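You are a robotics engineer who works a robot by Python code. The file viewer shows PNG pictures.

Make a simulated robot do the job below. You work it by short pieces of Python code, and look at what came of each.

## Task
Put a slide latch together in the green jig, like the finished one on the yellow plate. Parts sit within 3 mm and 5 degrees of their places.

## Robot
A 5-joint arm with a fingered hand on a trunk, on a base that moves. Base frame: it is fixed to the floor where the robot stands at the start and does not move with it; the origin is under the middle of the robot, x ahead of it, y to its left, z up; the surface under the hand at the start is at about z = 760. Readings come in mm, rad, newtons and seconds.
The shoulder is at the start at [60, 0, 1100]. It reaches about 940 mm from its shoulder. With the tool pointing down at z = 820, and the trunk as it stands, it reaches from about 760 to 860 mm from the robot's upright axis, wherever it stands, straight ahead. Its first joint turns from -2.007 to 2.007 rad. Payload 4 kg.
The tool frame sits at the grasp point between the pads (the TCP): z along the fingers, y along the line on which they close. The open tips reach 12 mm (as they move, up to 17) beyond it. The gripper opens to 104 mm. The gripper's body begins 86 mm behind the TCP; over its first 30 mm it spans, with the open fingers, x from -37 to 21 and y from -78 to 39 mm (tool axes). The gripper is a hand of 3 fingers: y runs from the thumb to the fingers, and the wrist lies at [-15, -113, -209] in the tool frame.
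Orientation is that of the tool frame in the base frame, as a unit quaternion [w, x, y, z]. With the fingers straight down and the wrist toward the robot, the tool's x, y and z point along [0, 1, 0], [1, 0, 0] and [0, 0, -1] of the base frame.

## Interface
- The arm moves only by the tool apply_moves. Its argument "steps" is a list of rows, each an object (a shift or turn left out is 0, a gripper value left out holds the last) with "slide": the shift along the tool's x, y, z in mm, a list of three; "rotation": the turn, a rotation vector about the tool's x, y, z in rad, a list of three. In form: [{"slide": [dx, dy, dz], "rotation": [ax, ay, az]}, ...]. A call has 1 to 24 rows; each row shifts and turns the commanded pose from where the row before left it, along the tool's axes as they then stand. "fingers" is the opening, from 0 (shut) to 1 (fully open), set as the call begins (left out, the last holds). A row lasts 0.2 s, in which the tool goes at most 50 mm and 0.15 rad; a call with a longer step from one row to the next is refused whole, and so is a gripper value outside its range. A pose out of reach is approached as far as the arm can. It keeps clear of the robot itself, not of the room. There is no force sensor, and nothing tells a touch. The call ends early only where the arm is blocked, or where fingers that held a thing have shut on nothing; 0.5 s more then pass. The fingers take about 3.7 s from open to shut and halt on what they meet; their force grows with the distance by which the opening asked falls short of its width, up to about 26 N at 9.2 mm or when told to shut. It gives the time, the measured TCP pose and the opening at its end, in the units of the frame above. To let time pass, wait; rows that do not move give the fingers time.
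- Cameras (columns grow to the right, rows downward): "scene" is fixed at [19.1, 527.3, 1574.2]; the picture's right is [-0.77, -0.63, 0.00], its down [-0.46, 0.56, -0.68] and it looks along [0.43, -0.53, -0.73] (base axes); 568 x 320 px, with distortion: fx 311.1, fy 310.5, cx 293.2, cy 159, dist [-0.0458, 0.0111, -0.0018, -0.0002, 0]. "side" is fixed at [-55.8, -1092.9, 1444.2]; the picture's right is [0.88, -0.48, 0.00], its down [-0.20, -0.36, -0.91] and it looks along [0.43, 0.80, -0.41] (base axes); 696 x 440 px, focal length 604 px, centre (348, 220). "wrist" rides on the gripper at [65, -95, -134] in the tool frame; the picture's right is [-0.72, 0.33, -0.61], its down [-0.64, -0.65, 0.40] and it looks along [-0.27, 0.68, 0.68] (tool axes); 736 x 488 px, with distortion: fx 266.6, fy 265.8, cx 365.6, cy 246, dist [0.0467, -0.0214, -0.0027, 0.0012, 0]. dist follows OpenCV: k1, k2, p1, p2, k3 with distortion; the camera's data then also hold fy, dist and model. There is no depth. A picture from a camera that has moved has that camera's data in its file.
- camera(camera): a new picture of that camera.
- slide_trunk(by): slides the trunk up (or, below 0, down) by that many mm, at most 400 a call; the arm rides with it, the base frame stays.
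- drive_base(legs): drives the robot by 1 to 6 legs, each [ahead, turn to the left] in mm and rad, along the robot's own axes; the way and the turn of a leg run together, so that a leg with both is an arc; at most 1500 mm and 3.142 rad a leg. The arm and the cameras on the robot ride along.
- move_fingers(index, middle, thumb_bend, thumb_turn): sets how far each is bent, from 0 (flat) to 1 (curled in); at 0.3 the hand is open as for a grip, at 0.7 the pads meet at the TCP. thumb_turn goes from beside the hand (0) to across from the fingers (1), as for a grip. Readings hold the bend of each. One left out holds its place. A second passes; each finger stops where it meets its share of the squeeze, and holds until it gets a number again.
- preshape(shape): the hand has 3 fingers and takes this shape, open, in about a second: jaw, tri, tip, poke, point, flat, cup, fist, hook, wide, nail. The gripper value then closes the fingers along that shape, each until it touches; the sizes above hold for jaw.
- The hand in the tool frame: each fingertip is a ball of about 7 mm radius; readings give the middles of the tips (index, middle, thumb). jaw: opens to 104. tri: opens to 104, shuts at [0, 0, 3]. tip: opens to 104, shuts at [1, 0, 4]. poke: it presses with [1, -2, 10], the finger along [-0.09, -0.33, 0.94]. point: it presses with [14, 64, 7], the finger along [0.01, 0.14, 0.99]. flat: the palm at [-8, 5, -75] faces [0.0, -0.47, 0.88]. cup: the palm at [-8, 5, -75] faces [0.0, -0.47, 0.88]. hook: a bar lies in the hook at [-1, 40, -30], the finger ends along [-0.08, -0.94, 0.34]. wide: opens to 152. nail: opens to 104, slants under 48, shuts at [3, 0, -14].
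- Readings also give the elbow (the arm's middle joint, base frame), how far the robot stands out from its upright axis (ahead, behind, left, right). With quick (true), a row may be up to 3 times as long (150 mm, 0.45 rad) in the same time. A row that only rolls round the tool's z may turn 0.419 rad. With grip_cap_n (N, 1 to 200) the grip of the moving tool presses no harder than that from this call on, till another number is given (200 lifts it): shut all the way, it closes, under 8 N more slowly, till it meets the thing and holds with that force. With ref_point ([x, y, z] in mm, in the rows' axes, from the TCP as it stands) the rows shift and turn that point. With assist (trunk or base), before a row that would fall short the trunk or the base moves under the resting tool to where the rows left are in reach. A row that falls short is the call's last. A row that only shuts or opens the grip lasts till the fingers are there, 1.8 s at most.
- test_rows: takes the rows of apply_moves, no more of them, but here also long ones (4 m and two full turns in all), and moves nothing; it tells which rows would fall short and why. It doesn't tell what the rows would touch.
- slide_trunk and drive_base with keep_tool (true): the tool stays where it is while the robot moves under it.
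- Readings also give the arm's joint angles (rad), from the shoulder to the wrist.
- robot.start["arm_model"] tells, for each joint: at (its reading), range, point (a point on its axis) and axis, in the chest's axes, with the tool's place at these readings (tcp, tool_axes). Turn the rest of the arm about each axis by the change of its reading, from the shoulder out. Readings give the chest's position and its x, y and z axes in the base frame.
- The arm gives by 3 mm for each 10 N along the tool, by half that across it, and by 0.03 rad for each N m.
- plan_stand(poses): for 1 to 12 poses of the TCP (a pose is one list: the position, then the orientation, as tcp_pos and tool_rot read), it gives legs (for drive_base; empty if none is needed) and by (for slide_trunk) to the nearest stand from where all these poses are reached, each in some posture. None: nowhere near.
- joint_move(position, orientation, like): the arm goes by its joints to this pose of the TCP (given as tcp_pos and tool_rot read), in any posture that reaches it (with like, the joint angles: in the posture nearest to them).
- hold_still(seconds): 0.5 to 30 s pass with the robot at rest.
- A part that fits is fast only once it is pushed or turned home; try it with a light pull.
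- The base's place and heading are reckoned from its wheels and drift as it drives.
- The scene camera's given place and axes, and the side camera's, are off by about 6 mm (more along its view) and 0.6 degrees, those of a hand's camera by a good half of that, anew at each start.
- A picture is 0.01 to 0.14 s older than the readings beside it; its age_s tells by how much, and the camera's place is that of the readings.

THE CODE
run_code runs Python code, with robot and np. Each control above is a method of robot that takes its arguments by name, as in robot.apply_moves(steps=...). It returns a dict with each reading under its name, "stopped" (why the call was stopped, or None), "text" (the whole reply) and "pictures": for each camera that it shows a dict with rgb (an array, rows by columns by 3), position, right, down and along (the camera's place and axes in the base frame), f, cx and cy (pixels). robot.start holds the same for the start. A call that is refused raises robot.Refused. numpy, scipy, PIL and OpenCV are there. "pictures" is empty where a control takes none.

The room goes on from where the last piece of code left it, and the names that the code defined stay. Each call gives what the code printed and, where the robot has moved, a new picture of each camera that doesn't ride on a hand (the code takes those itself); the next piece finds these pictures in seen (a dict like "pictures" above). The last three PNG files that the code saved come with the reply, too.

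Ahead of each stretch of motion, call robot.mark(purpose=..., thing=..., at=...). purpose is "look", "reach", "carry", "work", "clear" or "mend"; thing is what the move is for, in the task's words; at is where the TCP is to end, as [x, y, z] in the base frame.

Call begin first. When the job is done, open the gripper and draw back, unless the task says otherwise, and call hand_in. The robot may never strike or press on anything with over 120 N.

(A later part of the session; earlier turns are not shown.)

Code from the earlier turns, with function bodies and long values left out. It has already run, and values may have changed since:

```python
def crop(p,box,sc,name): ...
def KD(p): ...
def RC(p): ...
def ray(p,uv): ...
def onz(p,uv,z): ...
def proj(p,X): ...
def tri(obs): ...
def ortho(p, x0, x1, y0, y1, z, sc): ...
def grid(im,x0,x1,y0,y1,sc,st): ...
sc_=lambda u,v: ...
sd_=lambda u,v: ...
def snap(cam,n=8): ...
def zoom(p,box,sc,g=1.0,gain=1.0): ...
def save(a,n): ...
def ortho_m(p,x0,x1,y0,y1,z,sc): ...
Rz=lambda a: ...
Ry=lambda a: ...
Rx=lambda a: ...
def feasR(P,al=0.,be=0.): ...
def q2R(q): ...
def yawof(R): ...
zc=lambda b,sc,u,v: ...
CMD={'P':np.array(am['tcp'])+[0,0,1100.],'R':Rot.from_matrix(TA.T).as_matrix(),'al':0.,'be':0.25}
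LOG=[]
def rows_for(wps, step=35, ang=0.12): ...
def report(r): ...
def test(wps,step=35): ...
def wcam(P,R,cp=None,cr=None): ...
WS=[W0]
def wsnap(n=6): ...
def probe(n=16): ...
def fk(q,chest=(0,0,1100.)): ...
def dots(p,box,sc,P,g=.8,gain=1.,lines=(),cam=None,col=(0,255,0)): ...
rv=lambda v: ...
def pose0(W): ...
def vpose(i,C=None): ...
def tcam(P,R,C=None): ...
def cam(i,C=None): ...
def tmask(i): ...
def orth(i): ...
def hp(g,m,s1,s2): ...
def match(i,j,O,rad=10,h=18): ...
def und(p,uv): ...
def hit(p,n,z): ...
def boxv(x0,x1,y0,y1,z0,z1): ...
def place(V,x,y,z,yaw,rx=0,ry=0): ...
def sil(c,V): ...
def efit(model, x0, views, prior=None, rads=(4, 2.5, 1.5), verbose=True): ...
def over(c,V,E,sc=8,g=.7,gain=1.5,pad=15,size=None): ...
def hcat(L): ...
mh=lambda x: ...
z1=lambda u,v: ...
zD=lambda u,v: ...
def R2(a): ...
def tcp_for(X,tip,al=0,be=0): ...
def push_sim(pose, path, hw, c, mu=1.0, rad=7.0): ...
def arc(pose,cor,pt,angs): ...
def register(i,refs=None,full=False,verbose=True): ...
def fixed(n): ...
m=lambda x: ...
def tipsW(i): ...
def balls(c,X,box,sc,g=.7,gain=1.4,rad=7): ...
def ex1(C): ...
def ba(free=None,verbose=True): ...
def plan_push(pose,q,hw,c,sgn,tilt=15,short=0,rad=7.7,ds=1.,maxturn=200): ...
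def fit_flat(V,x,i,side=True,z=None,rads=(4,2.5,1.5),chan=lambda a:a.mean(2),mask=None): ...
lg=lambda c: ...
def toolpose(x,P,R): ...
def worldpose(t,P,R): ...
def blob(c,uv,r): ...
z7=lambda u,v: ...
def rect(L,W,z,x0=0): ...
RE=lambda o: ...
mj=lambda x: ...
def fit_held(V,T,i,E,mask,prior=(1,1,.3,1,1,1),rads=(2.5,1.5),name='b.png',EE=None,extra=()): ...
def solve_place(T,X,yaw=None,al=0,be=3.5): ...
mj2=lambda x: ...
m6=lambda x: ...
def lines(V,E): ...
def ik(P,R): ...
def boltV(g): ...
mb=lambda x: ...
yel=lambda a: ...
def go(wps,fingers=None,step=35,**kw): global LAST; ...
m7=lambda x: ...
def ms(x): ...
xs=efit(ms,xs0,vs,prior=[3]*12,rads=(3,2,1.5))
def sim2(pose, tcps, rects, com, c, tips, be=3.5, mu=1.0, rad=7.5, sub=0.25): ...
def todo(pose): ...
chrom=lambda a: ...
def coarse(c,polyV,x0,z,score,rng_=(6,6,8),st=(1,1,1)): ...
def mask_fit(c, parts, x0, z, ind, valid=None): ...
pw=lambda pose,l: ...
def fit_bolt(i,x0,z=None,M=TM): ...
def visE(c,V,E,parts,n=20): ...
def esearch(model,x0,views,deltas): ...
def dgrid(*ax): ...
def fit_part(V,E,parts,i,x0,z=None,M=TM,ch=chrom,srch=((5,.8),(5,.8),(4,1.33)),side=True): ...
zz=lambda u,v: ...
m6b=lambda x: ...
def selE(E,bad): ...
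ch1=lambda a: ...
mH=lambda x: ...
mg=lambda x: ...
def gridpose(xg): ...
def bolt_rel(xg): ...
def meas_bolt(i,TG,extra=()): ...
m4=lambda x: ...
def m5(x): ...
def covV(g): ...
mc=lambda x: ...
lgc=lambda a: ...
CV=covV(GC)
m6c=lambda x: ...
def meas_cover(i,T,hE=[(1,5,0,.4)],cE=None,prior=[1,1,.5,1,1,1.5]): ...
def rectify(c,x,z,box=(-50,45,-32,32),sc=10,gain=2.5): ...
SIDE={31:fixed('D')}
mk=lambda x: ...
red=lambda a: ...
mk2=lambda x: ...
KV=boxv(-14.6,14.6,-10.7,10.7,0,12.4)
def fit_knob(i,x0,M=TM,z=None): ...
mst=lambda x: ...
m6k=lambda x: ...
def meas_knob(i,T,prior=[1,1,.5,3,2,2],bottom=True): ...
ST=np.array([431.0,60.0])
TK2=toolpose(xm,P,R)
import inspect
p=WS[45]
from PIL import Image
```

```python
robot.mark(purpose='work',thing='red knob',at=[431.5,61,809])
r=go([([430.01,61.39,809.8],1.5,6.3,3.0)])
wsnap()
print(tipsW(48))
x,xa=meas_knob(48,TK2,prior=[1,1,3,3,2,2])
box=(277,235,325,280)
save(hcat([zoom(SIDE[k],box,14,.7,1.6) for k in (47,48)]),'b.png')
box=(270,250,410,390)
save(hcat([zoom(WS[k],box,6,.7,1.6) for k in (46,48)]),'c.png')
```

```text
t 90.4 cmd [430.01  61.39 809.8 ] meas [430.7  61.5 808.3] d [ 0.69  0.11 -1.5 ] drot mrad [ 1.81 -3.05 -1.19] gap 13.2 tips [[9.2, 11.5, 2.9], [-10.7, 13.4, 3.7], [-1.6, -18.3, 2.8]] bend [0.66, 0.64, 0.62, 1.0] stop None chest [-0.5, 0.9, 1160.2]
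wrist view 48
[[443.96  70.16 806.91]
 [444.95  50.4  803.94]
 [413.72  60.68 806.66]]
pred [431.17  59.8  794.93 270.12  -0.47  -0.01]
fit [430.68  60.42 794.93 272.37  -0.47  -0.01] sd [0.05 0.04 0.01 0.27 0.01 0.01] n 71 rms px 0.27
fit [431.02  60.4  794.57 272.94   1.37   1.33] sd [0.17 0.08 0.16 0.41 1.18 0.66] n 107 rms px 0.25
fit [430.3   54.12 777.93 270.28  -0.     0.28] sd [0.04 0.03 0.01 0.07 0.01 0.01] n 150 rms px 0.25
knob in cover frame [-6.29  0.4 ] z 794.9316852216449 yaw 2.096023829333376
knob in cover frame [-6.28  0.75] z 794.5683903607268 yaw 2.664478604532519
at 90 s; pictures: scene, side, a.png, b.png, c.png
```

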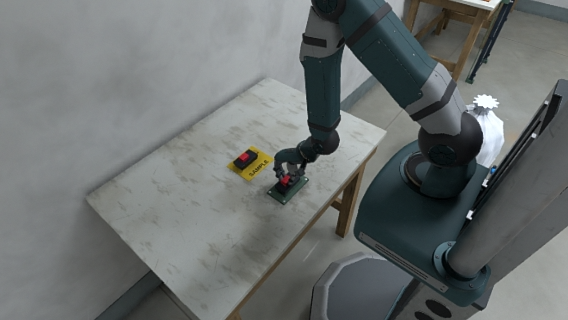

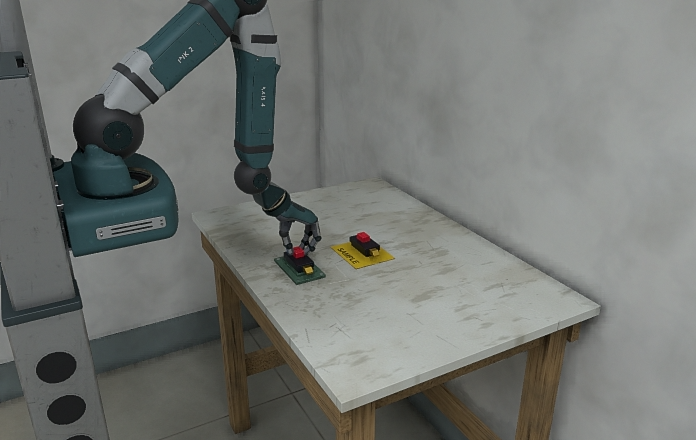

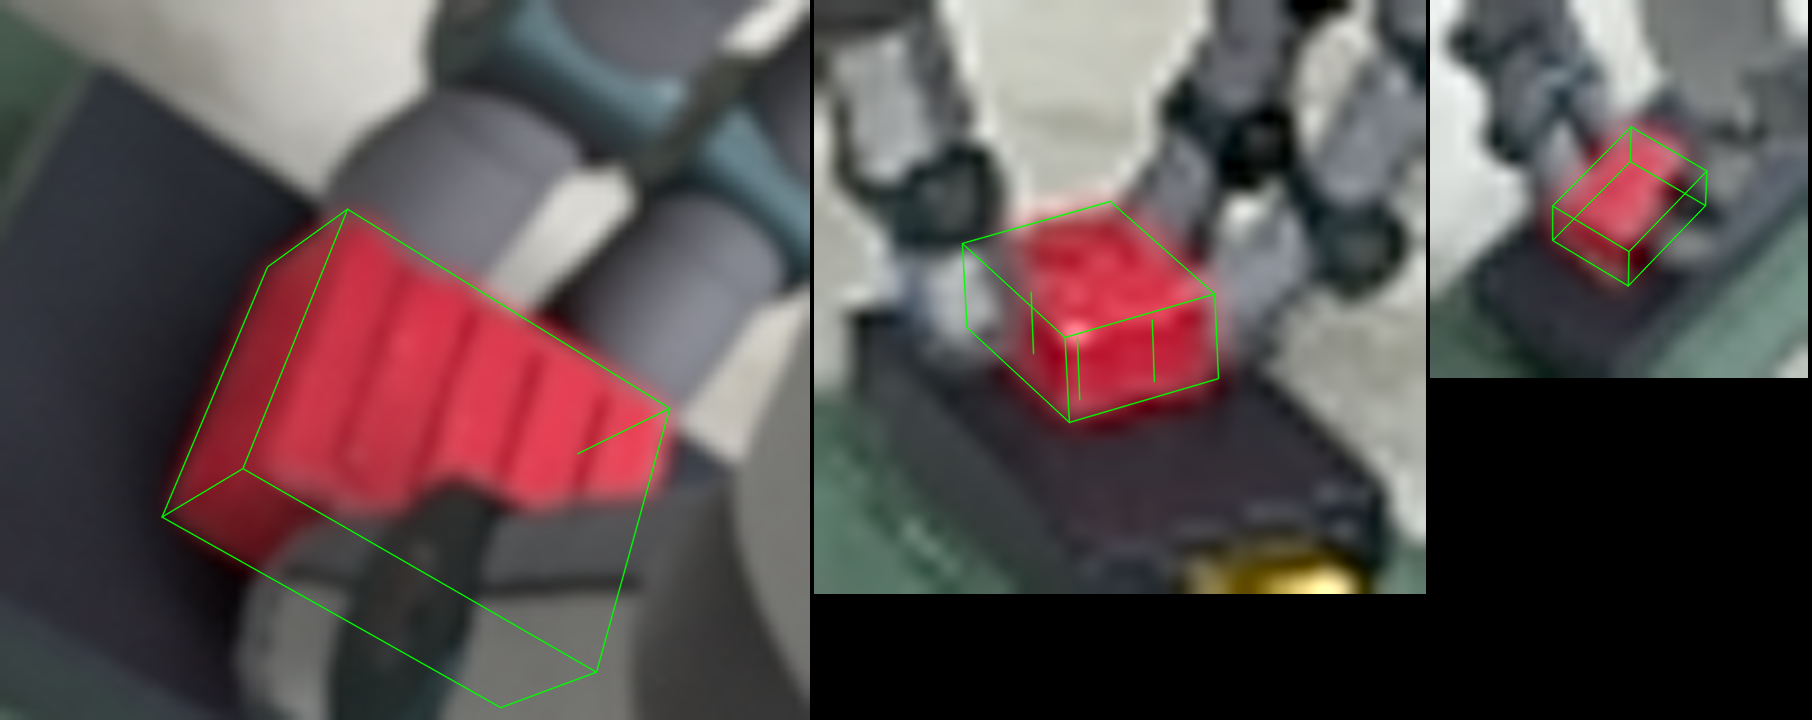

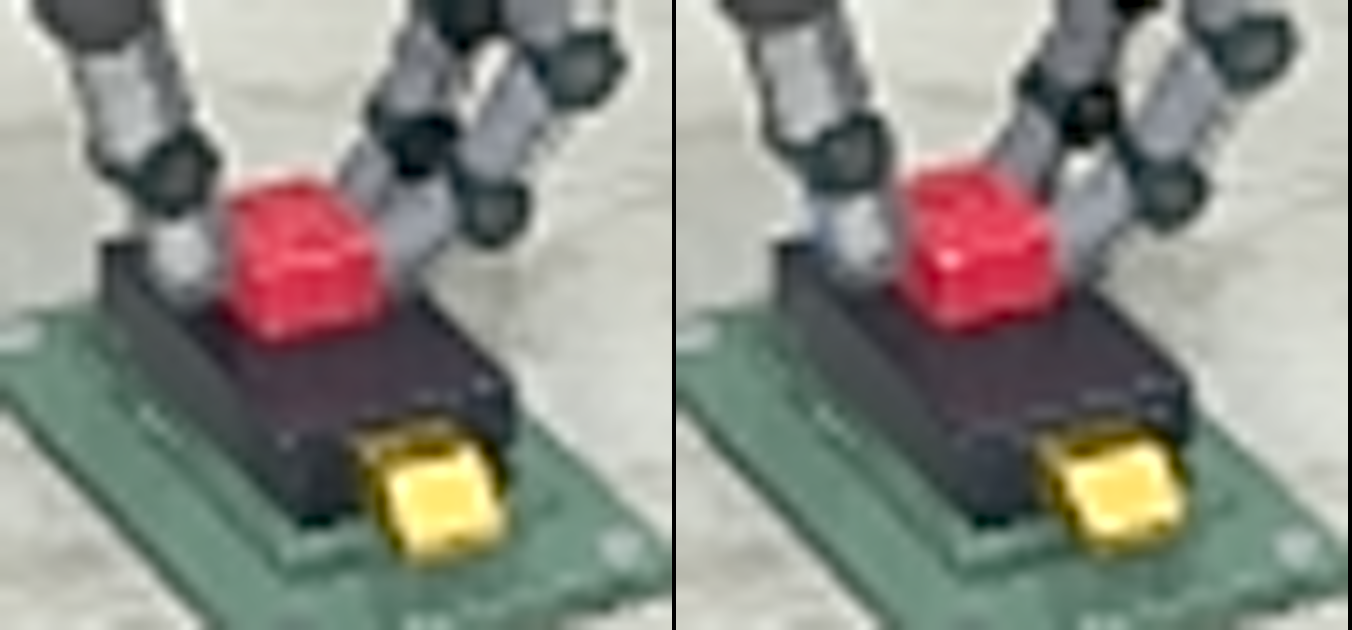

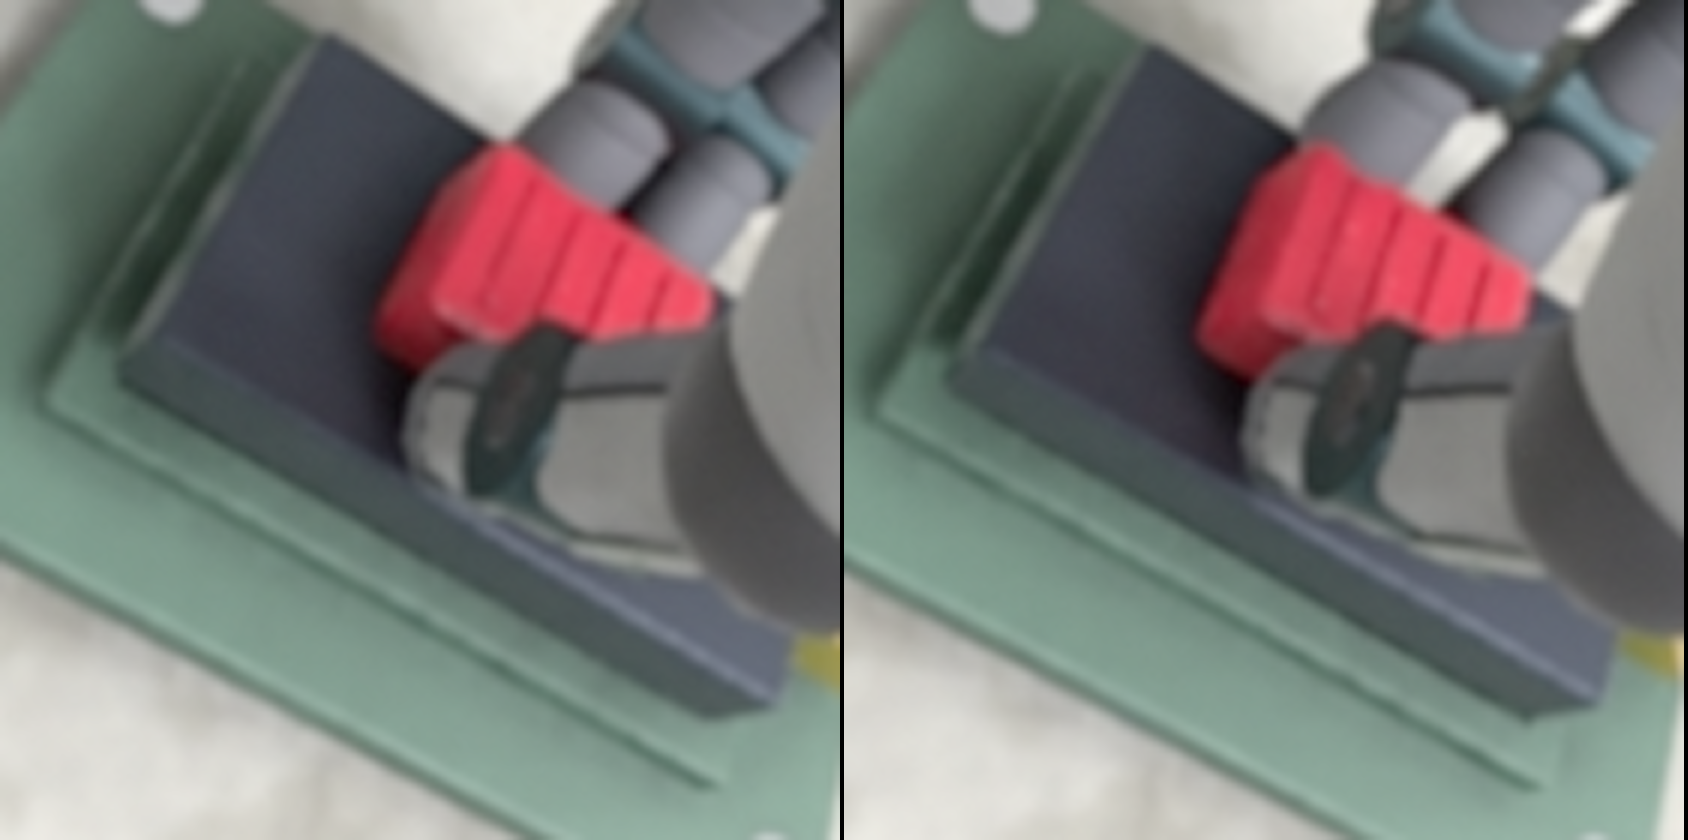

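```python
robot.mark(purpose='work',thing='red knob',at=[431,61,811])
r=go([([430.01,61.39,812.5],1.5,6.3,3.0)],grip_cap_n=16)
wsnap()
print(tipsW(49))
x,xa=meas_knob(49,TK2,prior=[1,1,3,3,2,2])
box=(277,235,325,280)
save(hcat([zoom(SIDE[k],box,12,.7,1.6) for k in (47,48,49)]),'b.png')
box=(270,250,410,390)
save(hcat([zoom(WS[k],box,6,.7,1.6) for k in (45,49)]),'c.png')
```

```text
t 91.1 cmd [430.01  61.39 812.5 ] meas [432.   60.8 811.3] d [ 1.99 -0.59 -1.2 ] drot mrad [ 1.81 -3.05 -1.19] gap 13.7 tips [[6.5, 12.6, 3.6], [-10.7, 13.4, 3.7], [0.1, -18.0, 3.5]] bend [0.66, 0.65, 0.62, 1.0] stop None chest [-0.3, 0.9, 1160.3]
wrist view 49
[[444.85  67.51 808.82]
 [444.89  50.41 806.84]
 [414.01  62.42 809.07]]
pred [431.1   59.81 797.85 270.15  -0.5    0.04]
fit [430.39  60.38 797.85 269.34  -0.5    0.04] sd [0.05 0.05 0.01 0.26 0.01 0.01] n 70 rms px 0.29
fit [430.51  60.34 797.9  269.24   1.05  -0.49] sd [0.16 0.07 0.15 0.38 1.23 0.62] n 103 rms px 0.24
fit [429.78  53.96 777.93 270.31  -0.     0.28] sd [0.04 0.03 0.01 0.07 0.01 0.01] n 149 rms px 0.24
knob in cover frame [-6.42  0.64] z 797.8540158789458 yaw -0.9738230998024164
knob in cover frame [-6.38  0.77] z 797.8992045680799 yaw -1.0710555838932123
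at 91 s; pictures: scene, side, a.png, b.png, c.png
```

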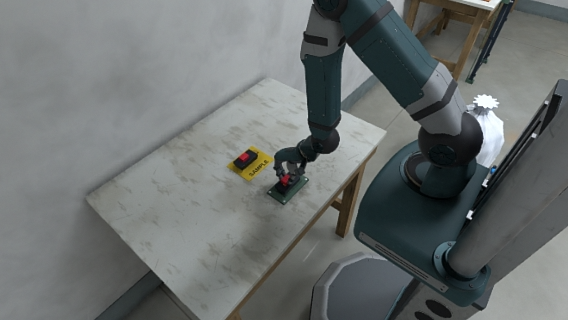

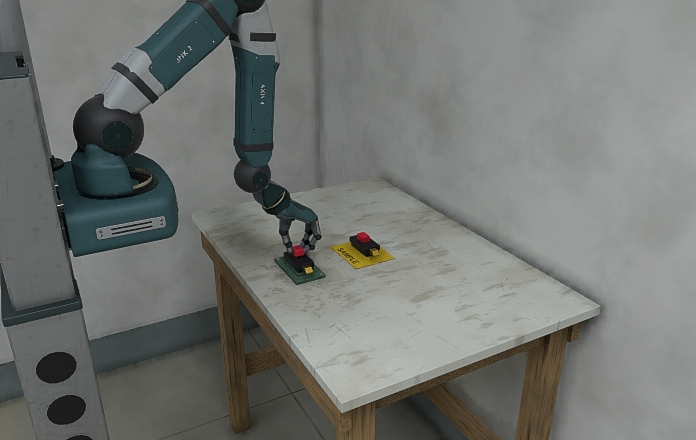

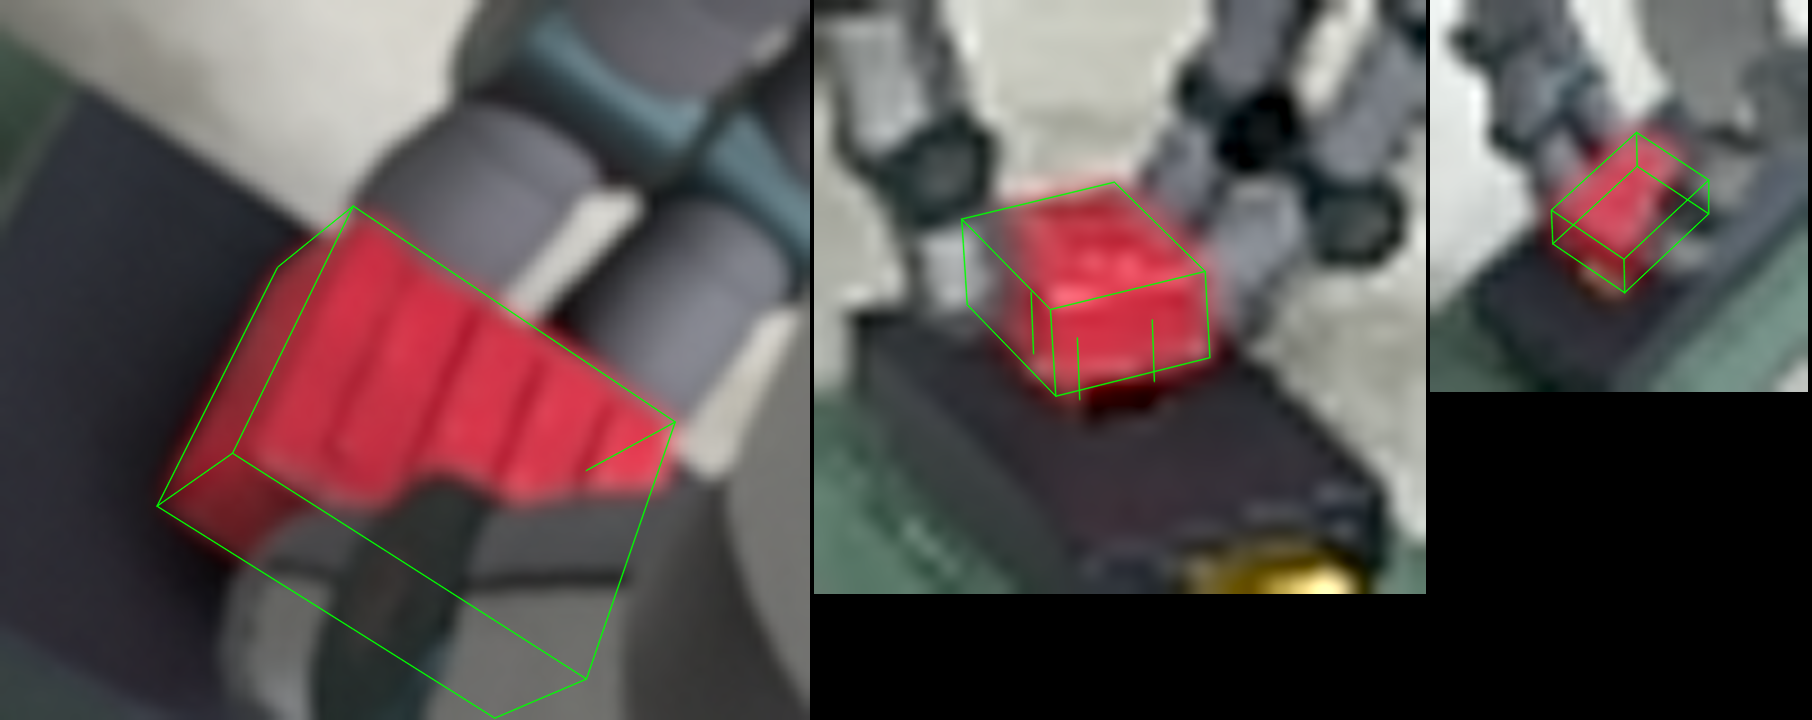

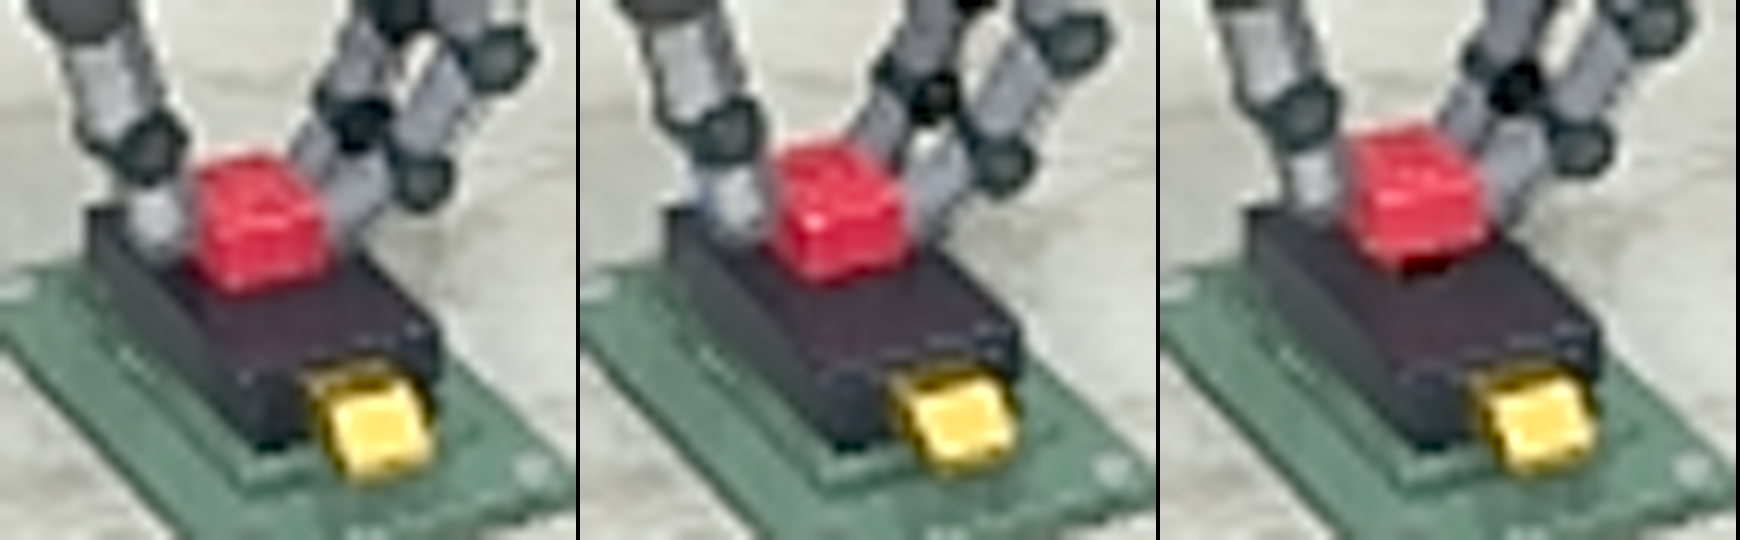

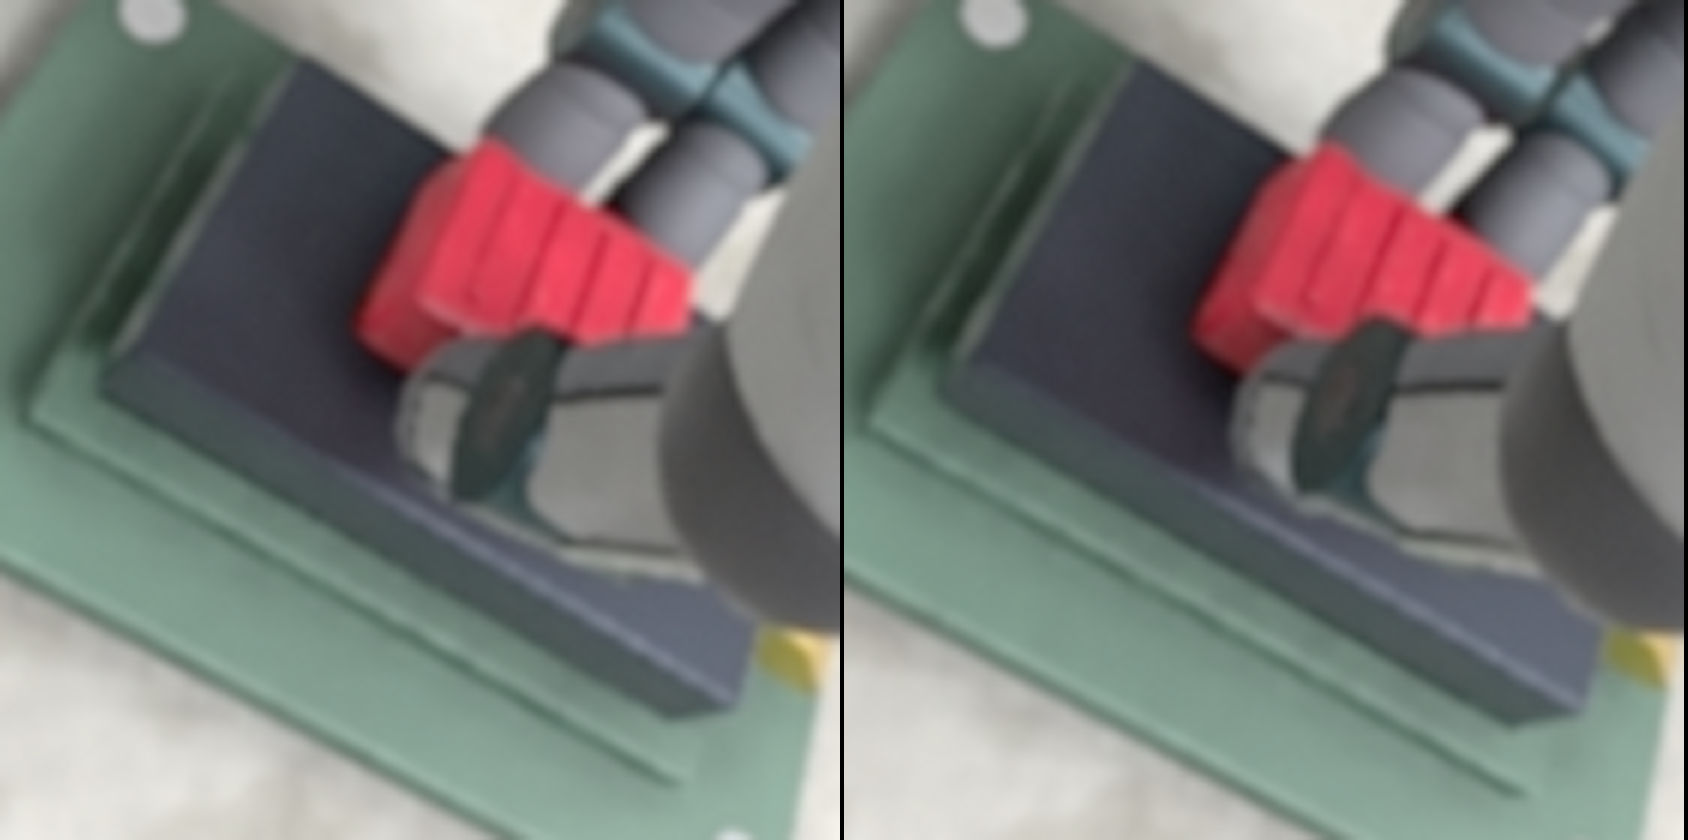

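```python
for k,(c,r) in enumerate(LOG):
    P=np.array(r['tcp_pos'])
    if k>len(LOG)-32:
        print(k,round(r.get('time',r.get('t',0)),1) if ('time' in r or 't' in r) else '',c['P'].round(1),P,(P-c['P']).round(1),c['al'],c['be'],r['fingertips'])
print(LOG[-1][1]['text'])
```

```text
32 49.8 [ 690.8 -262.8  775.3] [ 691.  -262.8  774.4] [ 0.2  0.  -0.9] 0.0 3.5 [[6.1, 47.6, 4.5], [-10.8, 49.2, 4.0], [-0.3, -49.7, 2.3]]
33 50.9 [ 679.3 -227.9  775.3] [ 678.7 -227.7  775.3] [-0.6  0.2  0. ] 0.0 3.5 [[6.1, 47.6, 4.5], [-10.8, 49.2, 4.0], [-0.3, -49.7, 2.3]]
34 51.8 [ 675.2 -222.2  775.3] [ 676.7 -220.8  775.5] [1.5 1.4 0.2] 0.0 3.5 [[6.1, 47.6, 4.5], [-10.8, 49.2, 4.0], [-0.3, -49.7, 2.3]]
35 52.5 [ 686.7 -245.7  772.9] [ 688.1 -246.7  773. ] [ 1.4 -1.   0.1] -1.2 3.4 [[6.1, 47.6, 4.5], [-10.8, 49.2, 4.0], [-0.3, -49.7, 2.3]]
36 55.4 [ 686.7 -245.7  772.1] [ 686.6 -246.5  773.9] [-0.1 -0.8  1.8] -1.2 3.4 [[5.7, 22.3, 3.1], [-11.2, 23.4, 3.8], [0.6, -29.6, 3.4]]
37 59.1 [430.7  58.4 807.2] [431.8  57.7 805. ] [ 1.1 -0.7 -2.2] -1.2 2.8 [[5.7, 22.3, 3.1], [-11.2, 23.4, 3.8], [-1.4, -28.4, 3.0]]
38 59.9 [430.2  57.7 801.8] [431.6  58.3 801.5] [ 1.4  0.6 -0.3] -1.3 3.85 [[5.7, 22.3, 3.1], [-11.2, 23.4, 3.8], [-1.4, -28.4, 3.0]]
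39 60.8 [430.6  56.5 794.3] [432.4  57.2 792.5] [ 1.8  0.7 -1.8] -1.3 3.85 [[5.7, 22.3, 3.1], [-11.2, 23.4, 3.8], [-1.4, -28.4, 3.0]]
40 61.9 [430.6  55.6 784.3] [432.8  56.5 789.2] [2.2 0.9 4.9] -1.3 3.85 [[5.7, 22.3, 3.1], [-10.4, 23.2, 3.8], [-0.5, -28.9, 2.8]]
41 63.1 [429.8  55.6 778.3] [431.7  56.1 787.1] [1.9 0.5 8.8] -1.3 3.85 [[5.7, 22.7, 4.3], [-10.6, 21.4, 2.8], [0.1, -29.3, 2.6]]
42 64.5 [430.6  55.6 793.3] [432.4  56.4 791.3] [ 1.8  0.8 -2. ] -1.3 3.85 [[5.7, 22.7, 4.3], [-10.1, 22.7, 4.1], [-0.5, -28.6, 3.2]]
43 65.2 [430.2  55.6 786.3] [432.7  56.1 788.3] [2.5 0.5 2. ] -1.3 3.85 [[5.7, 22.7, 4.3], [-10.1, 22.7, 4.1], [-0.5, -28.6, 3.2]]
44 65.9 [430.2  55.6 789. ] [431.5  56.1 787.7] [ 1.3  0.5 -1.3] -1.3 3.85 [[6.1, 25.4, 3.9], [-9.8, 25.8, 4.0], [0.1, -31.9, 2.3]]
45 67.0 [431.  60. 835.] [433.1  59.3 833.6] [ 2.1 -0.7 -1.4] 0.0 3.5 [[5.9, 39.8, 4.2], [-11.1, 40.0, 3.9], [-0.1, -40.6, 3.3]]
46 68.4 [362. 215. 832.] [363.5 213.3 829.9] [ 1.5 -1.7 -2.1] 0.0 3.5 [[5.9, 39.8, 4.2], [-11.1, 40.0, 3.9], [-0.1, -40.6, 3.3]]
47 70.1 [312.2 304.  774.8] [313.7 305.1 774.1] [ 1.5  1.1 -0.7] 0.0 3.5 [[5.9, 39.8, 4.2], [-11.1, 40.0, 3.9], [-0.1, -40.6, 3.3]]
48 71.7 [332.7 274.6 774.3] [333.5 274.5 773. ] [ 0.8 -0.1 -1.3] 0.0 3.5 [[5.9, 39.8, 4.2], [-11.1, 40.0, 3.9], [-0.1, -40.6, 3.3]]
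49 72.9 [329.6 251.2 774.3] [329.9 251.6 774.2] [ 0.3  0.4 -0.1] 0.0 4.4 [[5.9, 39.8, 4.2], [-11.1, 40.0, 3.9], [-0.1, -40.6, 3.3]]
50 73.6 [328.1 249.7 773.9] [329.4 249.5 774.2] [ 1.3 -0.2  0.3] 0.0 5.5 [[5.9, 39.8, 4.2], [-11.1, 40.0, 3.9], [-0.1, -40.6, 3.3]]
51 74.5 [349.5 263.8 772.3] [351.2 262.2 772.4] [ 1.7 -1.6  0.1] -1.2 5.2 [[5.9, 39.8, 4.2], [-10.5, 38.3, 4.4], [-0.4, -40.1, 2.8]]
52 78.0 [349.5 263.8 772.3] [351.9 262.9 772.3] [ 2.4 -0.9  0. ] -1.2 5.2 [[10.0, 1.8, 4.7], [-11.2, 6.7, 4.6], [-0.1, -27.0, 2.7]]
53 78.9 [349.5 263.8 773.9] [350.6 263.9 772.5] [ 1.1  0.1 -1.4] 0.0 5.2 [[11.7, 22.7, 3.9], [-11.2, 23.3, 3.5], [-0.1, -39.3, 2.4]]
54 80.7 [326.6 245.2 775.1] [328.1 245.3 773.7] [ 1.5  0.1 -1.4] 0.0 5.6 [[6.1, 30.1, 3.9], [-10.4, 30.9, 3.6], [0.2, -32.1, 3.6]]
55 81.5 [338.6 255.8 774.3] [340.2 255.3 773.1] [ 1.6 -0.5 -1.2] 1.5 5.6 [[6.1, 30.1, 3.9], [-10.4, 30.9, 3.6], [0.2, -32.1, 3.6]]
56 83.4 [338.6 255.8 774.3] [340.1 255.1 773.1] [ 1.5 -0.7 -1.2] 1.5 5.6 [[5.3, 13.1, 4.4], [-11.7, 15.2, 4.2], [-0.4, -18.0, 3.4]]
57 86.1 [428.9  61.5 823.2] [429.1  61.6 821.7] [ 0.2  0.1 -1.5] 1.5 5.6 [[6.2, 14.8, 3.6], [-11.7, 15.2, 4.2], [-0.4, -18.0, 3.4]]
58 87.3 [430.   61.4 813.7] [430.6  61.5 813.1] [ 0.6  0.1 -0.6] 1.5 6.3 [[6.2, 14.8, 3.6], [-11.7, 15.2, 4.2], [-0.4, -18.0, 3.4]]
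59 88.5 [430.   61.4 802.5] [432.   61.7 805.2] [2.  0.3 2.7] 1.5 6.3 [[2.8, 12.3, 3.9], [-11.7, 14.4, 3.2], [-1.4, -17.1, 2.9]]
60 89.2 [430.   61.4 798.5] [432.5  60.1 804.8] [ 2.5 -1.3  6.3] 1.5 6.3 [[3.6, 11.9, 2.7], [-13.2, 13.2, 2.8], [-1.6, -18.3, 2.8]]
61 90.4 [430.   61.4 809.8] [430.7  61.5 808.3] [ 0.7  0.1 -1.5] 1.5 6.3 [[9.2, 11.5, 2.9], [-10.7, 13.4, 3.7], [-1.6, -18.3, 2.8]]
62 91.1 [430.   61.4 812.5] [432.   60.8 811.3] [ 2.  -0.6 -1.2] 1.5 6.3 [[6.5, 12.6, 3.6], [-10.7, 13.4, 3.7], [0.1, -18.0, 3.5]]
t: 91.1
tcp_pos: [432.0, 60.8, 811.3]
tool_rot: [-0.047, 0.721, 0.691, 0.029]
finger_gap: 13.7
shape: jaw
bend: [0.66, 0.65, 0.62, 1.0]
fingertips: [[6.5, 12.6, 3.6], [-10.7, 13.4, 3.7], [0.1, -18.0, 3.5]]
joint angles: [-0.106, 0.768, 0.0, 2.475, 0.0, -0.728, 0.185]
elbow: [321.5, 31.4, 1379.6]
joints allow a turn about the tool's z of: [0.0, 0.0]
trunk travel left (down, up): [-673.0, 317.0]
robot x, y, heading: [3.1, -2.4, -0.003]
stands out: [486.0, 286.0, 326.0, 326.0]
chest position: [-0.3, 0.9, 1160.3]
chest axes: [[1.0, 0.0, -0.0001], [0.0, 1.0, -0.0001], [0.0001, 0.0001, 1.0]]
at 91 s; pictures: none, as the robot has not moved
```

```python
box=(310,290,390,360)
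save(hcat([zoom(WS[k],box,8,.6,2.0) for k in (46,47,48)]),'c.png')
save(hcat([zoom(SIDE[47],(281,240,321,280),20,.65,1.8),zoom(SIDE[47],(345,224,385,264),20,.65,1.8)]),'b.png')
print(KV,CV,xs,ST)
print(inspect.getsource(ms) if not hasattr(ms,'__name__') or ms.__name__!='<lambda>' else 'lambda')
```

```text
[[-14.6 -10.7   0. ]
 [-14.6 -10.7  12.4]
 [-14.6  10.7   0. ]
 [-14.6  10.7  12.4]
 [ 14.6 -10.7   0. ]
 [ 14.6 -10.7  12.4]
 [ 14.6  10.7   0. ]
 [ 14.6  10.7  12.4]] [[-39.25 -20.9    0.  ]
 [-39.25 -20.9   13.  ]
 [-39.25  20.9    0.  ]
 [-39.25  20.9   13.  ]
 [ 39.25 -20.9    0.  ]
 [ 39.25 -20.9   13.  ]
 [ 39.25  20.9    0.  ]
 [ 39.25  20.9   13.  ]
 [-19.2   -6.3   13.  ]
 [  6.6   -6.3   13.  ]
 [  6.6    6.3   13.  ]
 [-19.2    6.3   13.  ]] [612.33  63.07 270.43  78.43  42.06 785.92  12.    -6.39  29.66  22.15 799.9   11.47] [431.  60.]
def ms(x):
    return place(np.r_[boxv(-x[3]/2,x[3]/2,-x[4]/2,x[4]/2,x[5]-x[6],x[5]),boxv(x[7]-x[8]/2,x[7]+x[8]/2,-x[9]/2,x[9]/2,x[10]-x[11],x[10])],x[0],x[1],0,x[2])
at 91 s; pictures: c.png, b.png
```

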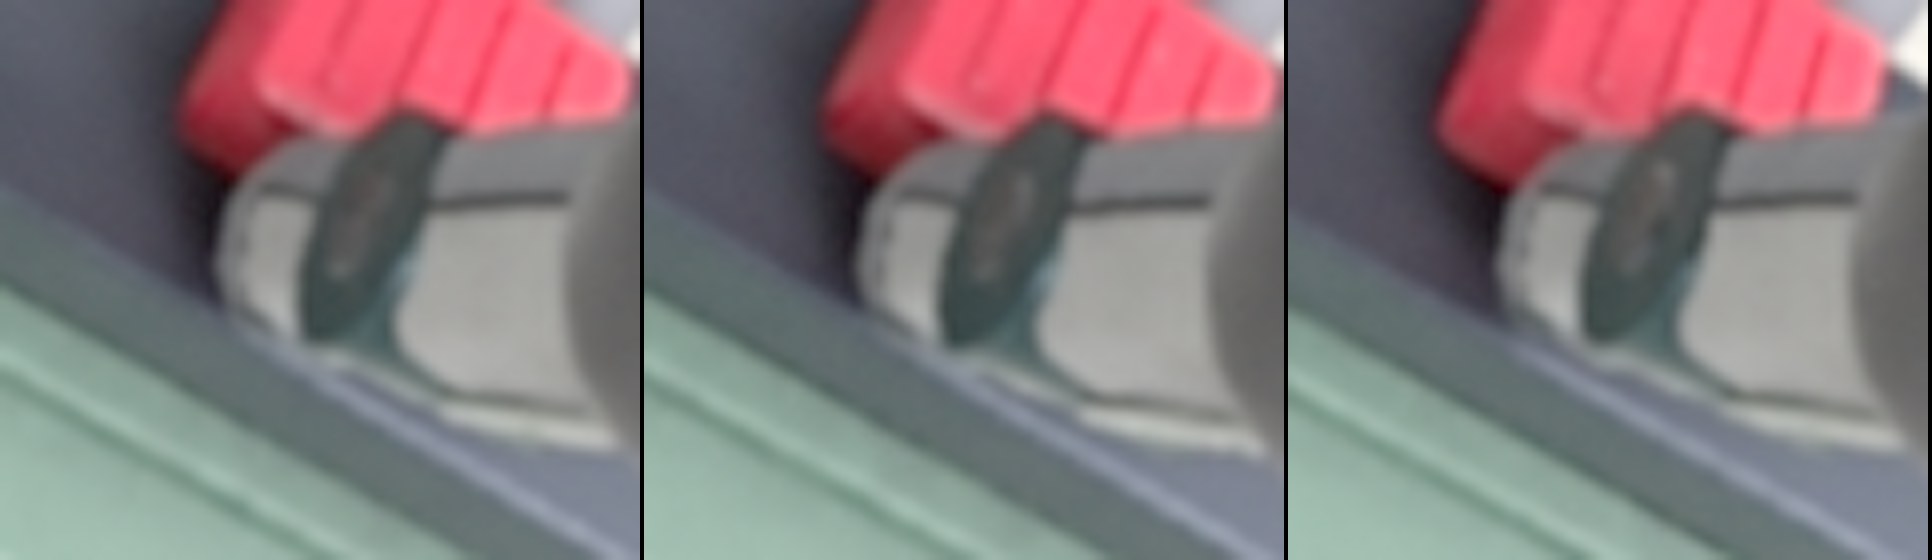

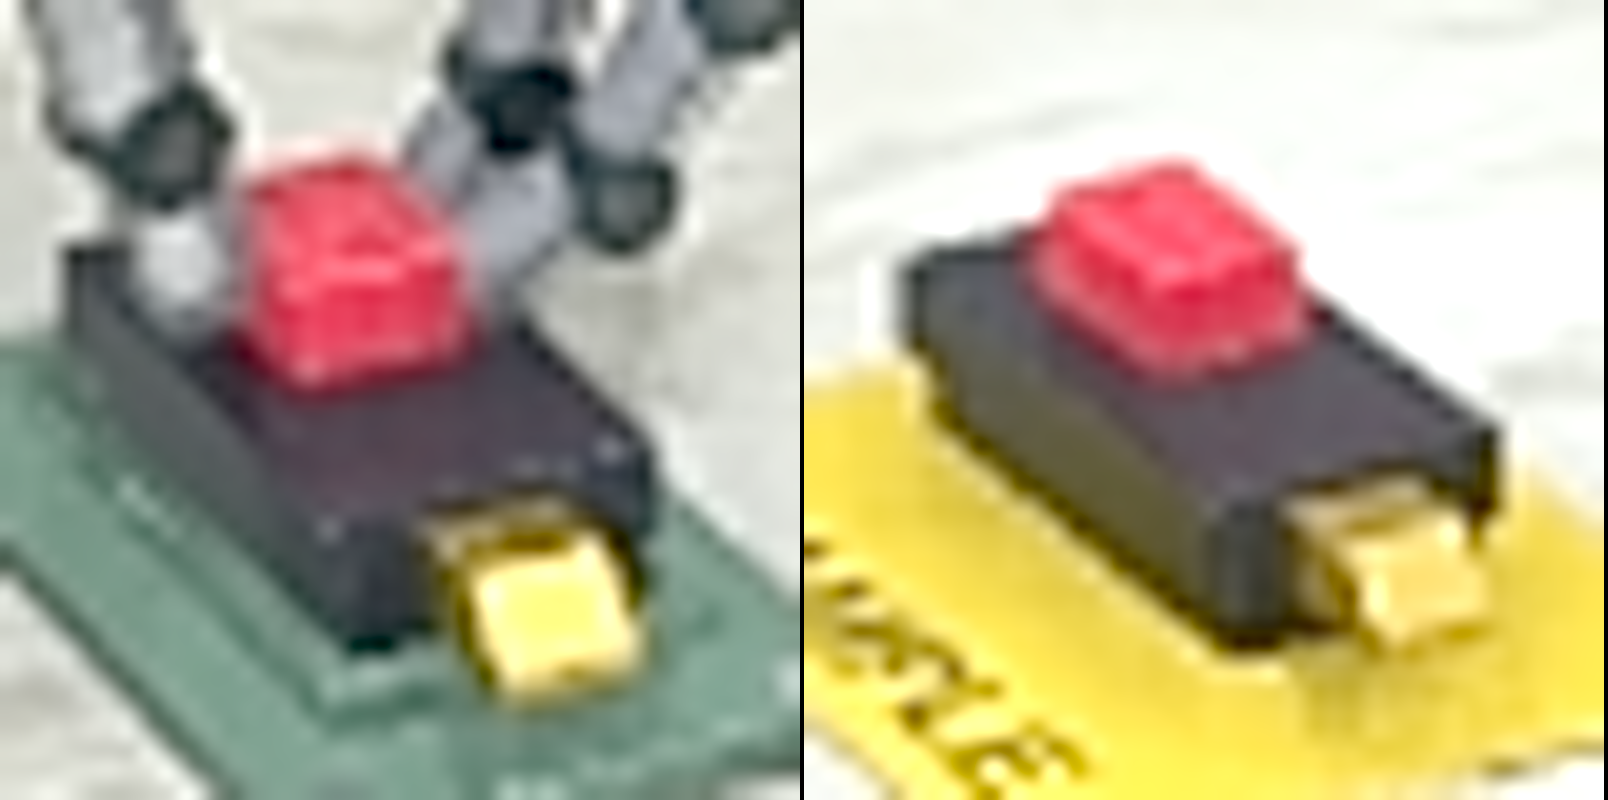

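```python
robot.mark(purpose='mend',thing='red knob',at=[431.5,61,818.5])
r=go([([430.01,61.39,819.5],1.5,6.3,4.0)])
wsnap()
print(tipsW(50))
x,xa=meas_knob(50,TK2,prior=[1,1,1,3,2,2])
box=(277,235,325,280)
save(hcat([zoom(SIDE[k],box,12,.7,1.6) for k in (44,49,50)]),'b.png')
```

```text
t 91.8 cmd [430.01  61.39 819.5 ] meas [432.8  60.3 818.1] d [ 2.79 -1.09 -1.4 ] drot mrad [ 3.25 -1.67 -1.13] gap 13.9 tips [[6.4, 12.8, 4.7], [-10.7, 13.4, 3.7], [0.9, -17.8, 2.7]] bend [0.65, 0.65, 0.62, 1.0] stop None chest [-0.4, 0.8, 1160.3]
wrist view 50
[[445.39  66.63 814.81]
 [445.24  49.52 813.95]
 [414.62  62.24 817.03]]
pred [431.47  58.92 804.95 270.12  -0.46   0.01]
fit [430.75  59.68 804.95 268.14  -0.46   0.01] sd [0.05 0.05 0.01 0.26 0.01 0.01] n 65 rms px 0.27
fit [430.82  59.59 804.91 267.37   0.3   -1.58] sd [0.17 0.07 0.15 0.41 1.28 0.61] n 99 rms px 0.22
fit [430.43  53.9  777.93 270.12  -0.     0.27] sd [0.04 0.03 0.01 0.07 0.01 0.01] n 140 rms px 0.22
knob in cover frame [-5.78  0.33] z 804.9502928903268 yaw -1.976458367853695
knob in cover frame [-5.69  0.4 ] z 804.9090795097975 yaw -2.750420040531253
at 92 s; pictures: scene, side, a.png, b.png
```

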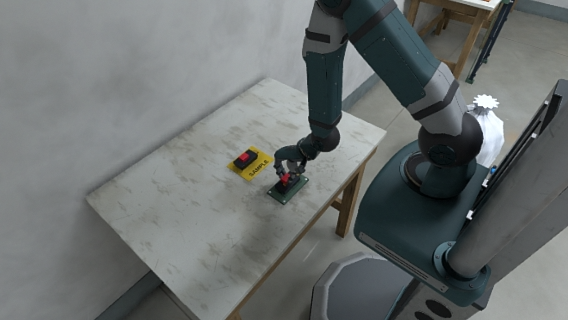

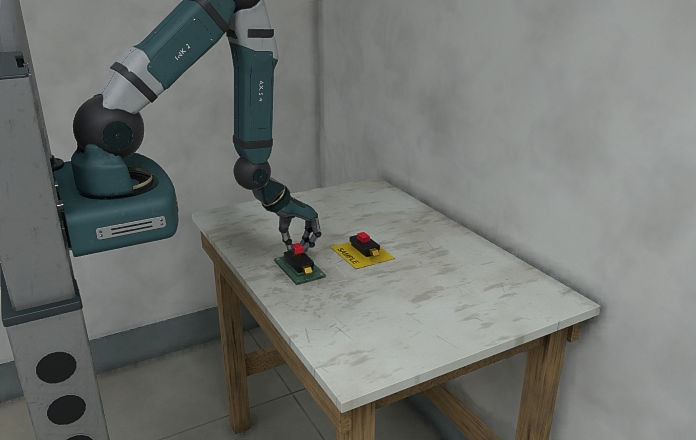

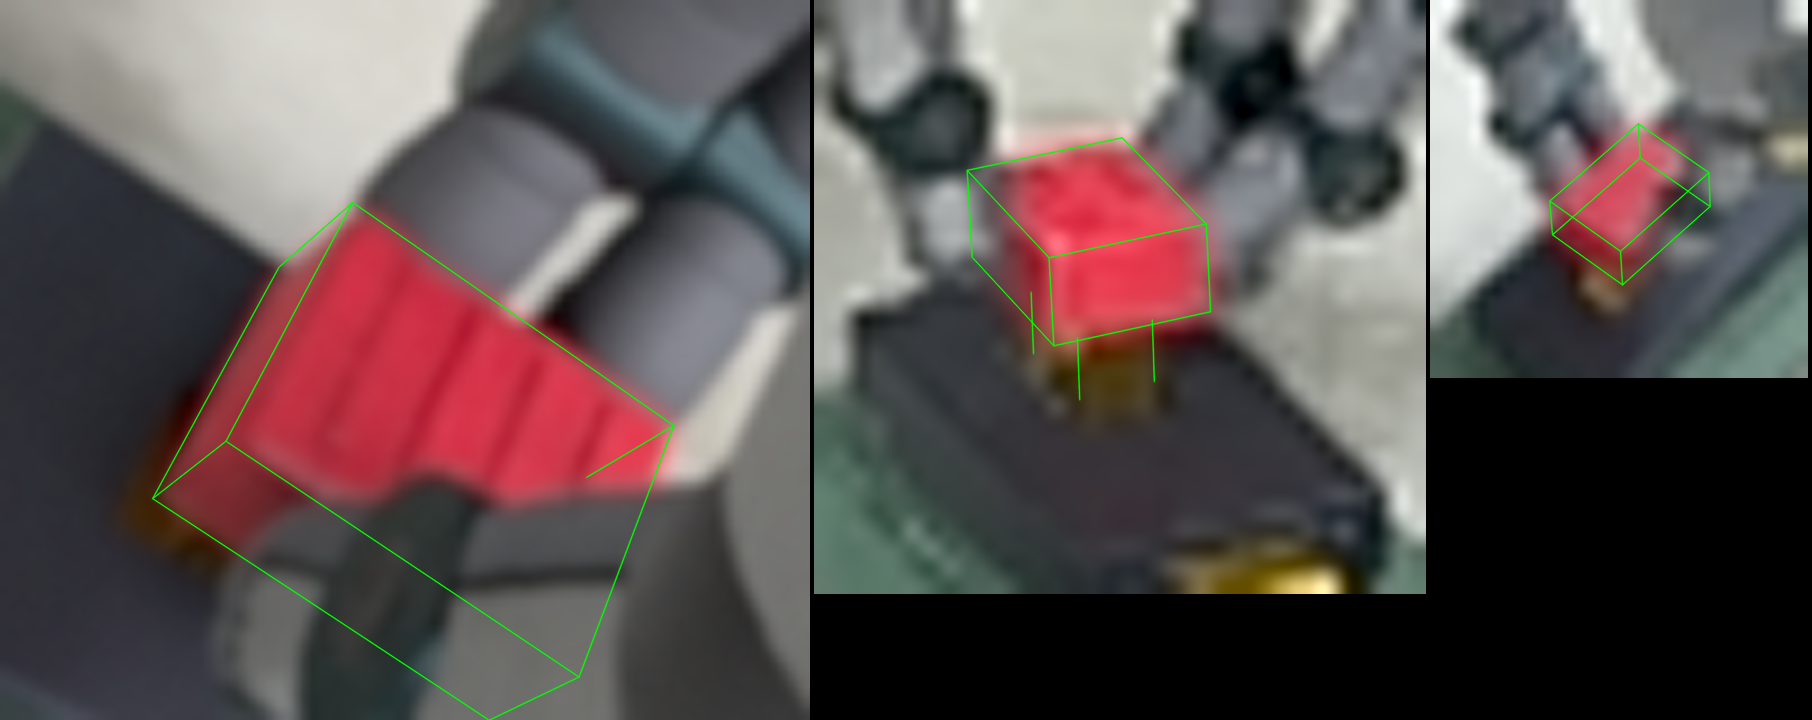

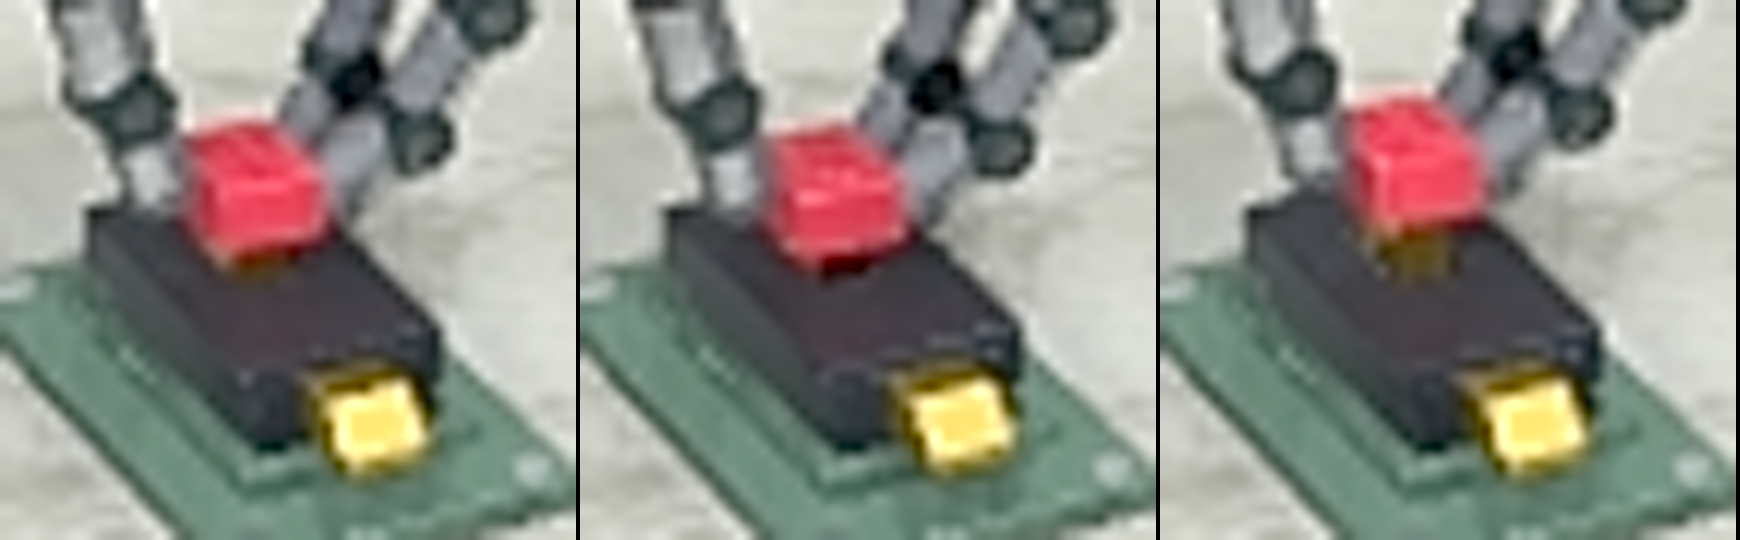

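```python
robot.mark(purpose='work',thing='red knob',at=[431.5,61,804])
r=go([([429.8,61.7,816.5],1.5,6.3,3.0),([429.8,61.7,808.5],1.5,6.3,2.7)])
dz=r['tcp_pos'][2]-CMD['P'][2]
if dz<1.5:
    r=go([([429.6,61.9,794.5],1.5,6.3,2.8)],grip_cap_n=200)
wsnap()
print(tipsW(51))
x,xa=meas_knob(51,TK2,prior=[1,1,3,3,2,2])
box=(277,235,325,280)
save(hcat([zoom(SIDE[k],box,12,.7,1.6) for k in (46,47,51)]),'b.png')
box=(270,250,410,390)
save(hcat([zoom(WS[k],box,6,.7,1.6) for k in (47,51)]),'c.png')
```

```text
t 93.1 cmd [429.8  61.7 808.5] meas [431.1  60.9 811.2] d [ 1.3 -0.8  2.7] drot mrad [-3.84 -2.85 -2.  ] gap 15.7 tips [[3.3, 13.1, 3.2], [-10.7, 13.8, 3.4], [0.9, -19.1, 2.7]] bend [0.66, 0.67, 0.62, 1.0] stop None chest [-1.0, 1.0, 1160.5]
wrist view 51
[[445.35  64.38 809.07]
 [445.43  50.47 807.35]
 [413.09  63.28 810.03]]
pred [431.29  59.92 798.   270.16  -0.2    0.03]
fit [431.45  59.83 798.   268.56  -0.2    0.02] sd [0.05 0.07 0.01 0.31 0.01 0.01] n 60 rms px 0.31
fit [430.29  59.96 799.97 265.78   2.59  -4.33] sd [0.18 0.07 0.15 0.4  1.35 0.59] n 98 rms px 0.2
fit [430.21  53.35 777.93 270.03  -0.     0.27] sd [0.03 0.03 0.01 0.07 0.01 0.01] n 145 rms px 0.2
knob in cover frame [-6.48  1.24] z 798.0003356790105 yaw -1.469158487952484
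knob in cover frame [-6.61  0.08] z 799.9709298505128 yaw -4.248457450827857
at 93 s; pictures: scene, side, a.png, b.png, c.png
```

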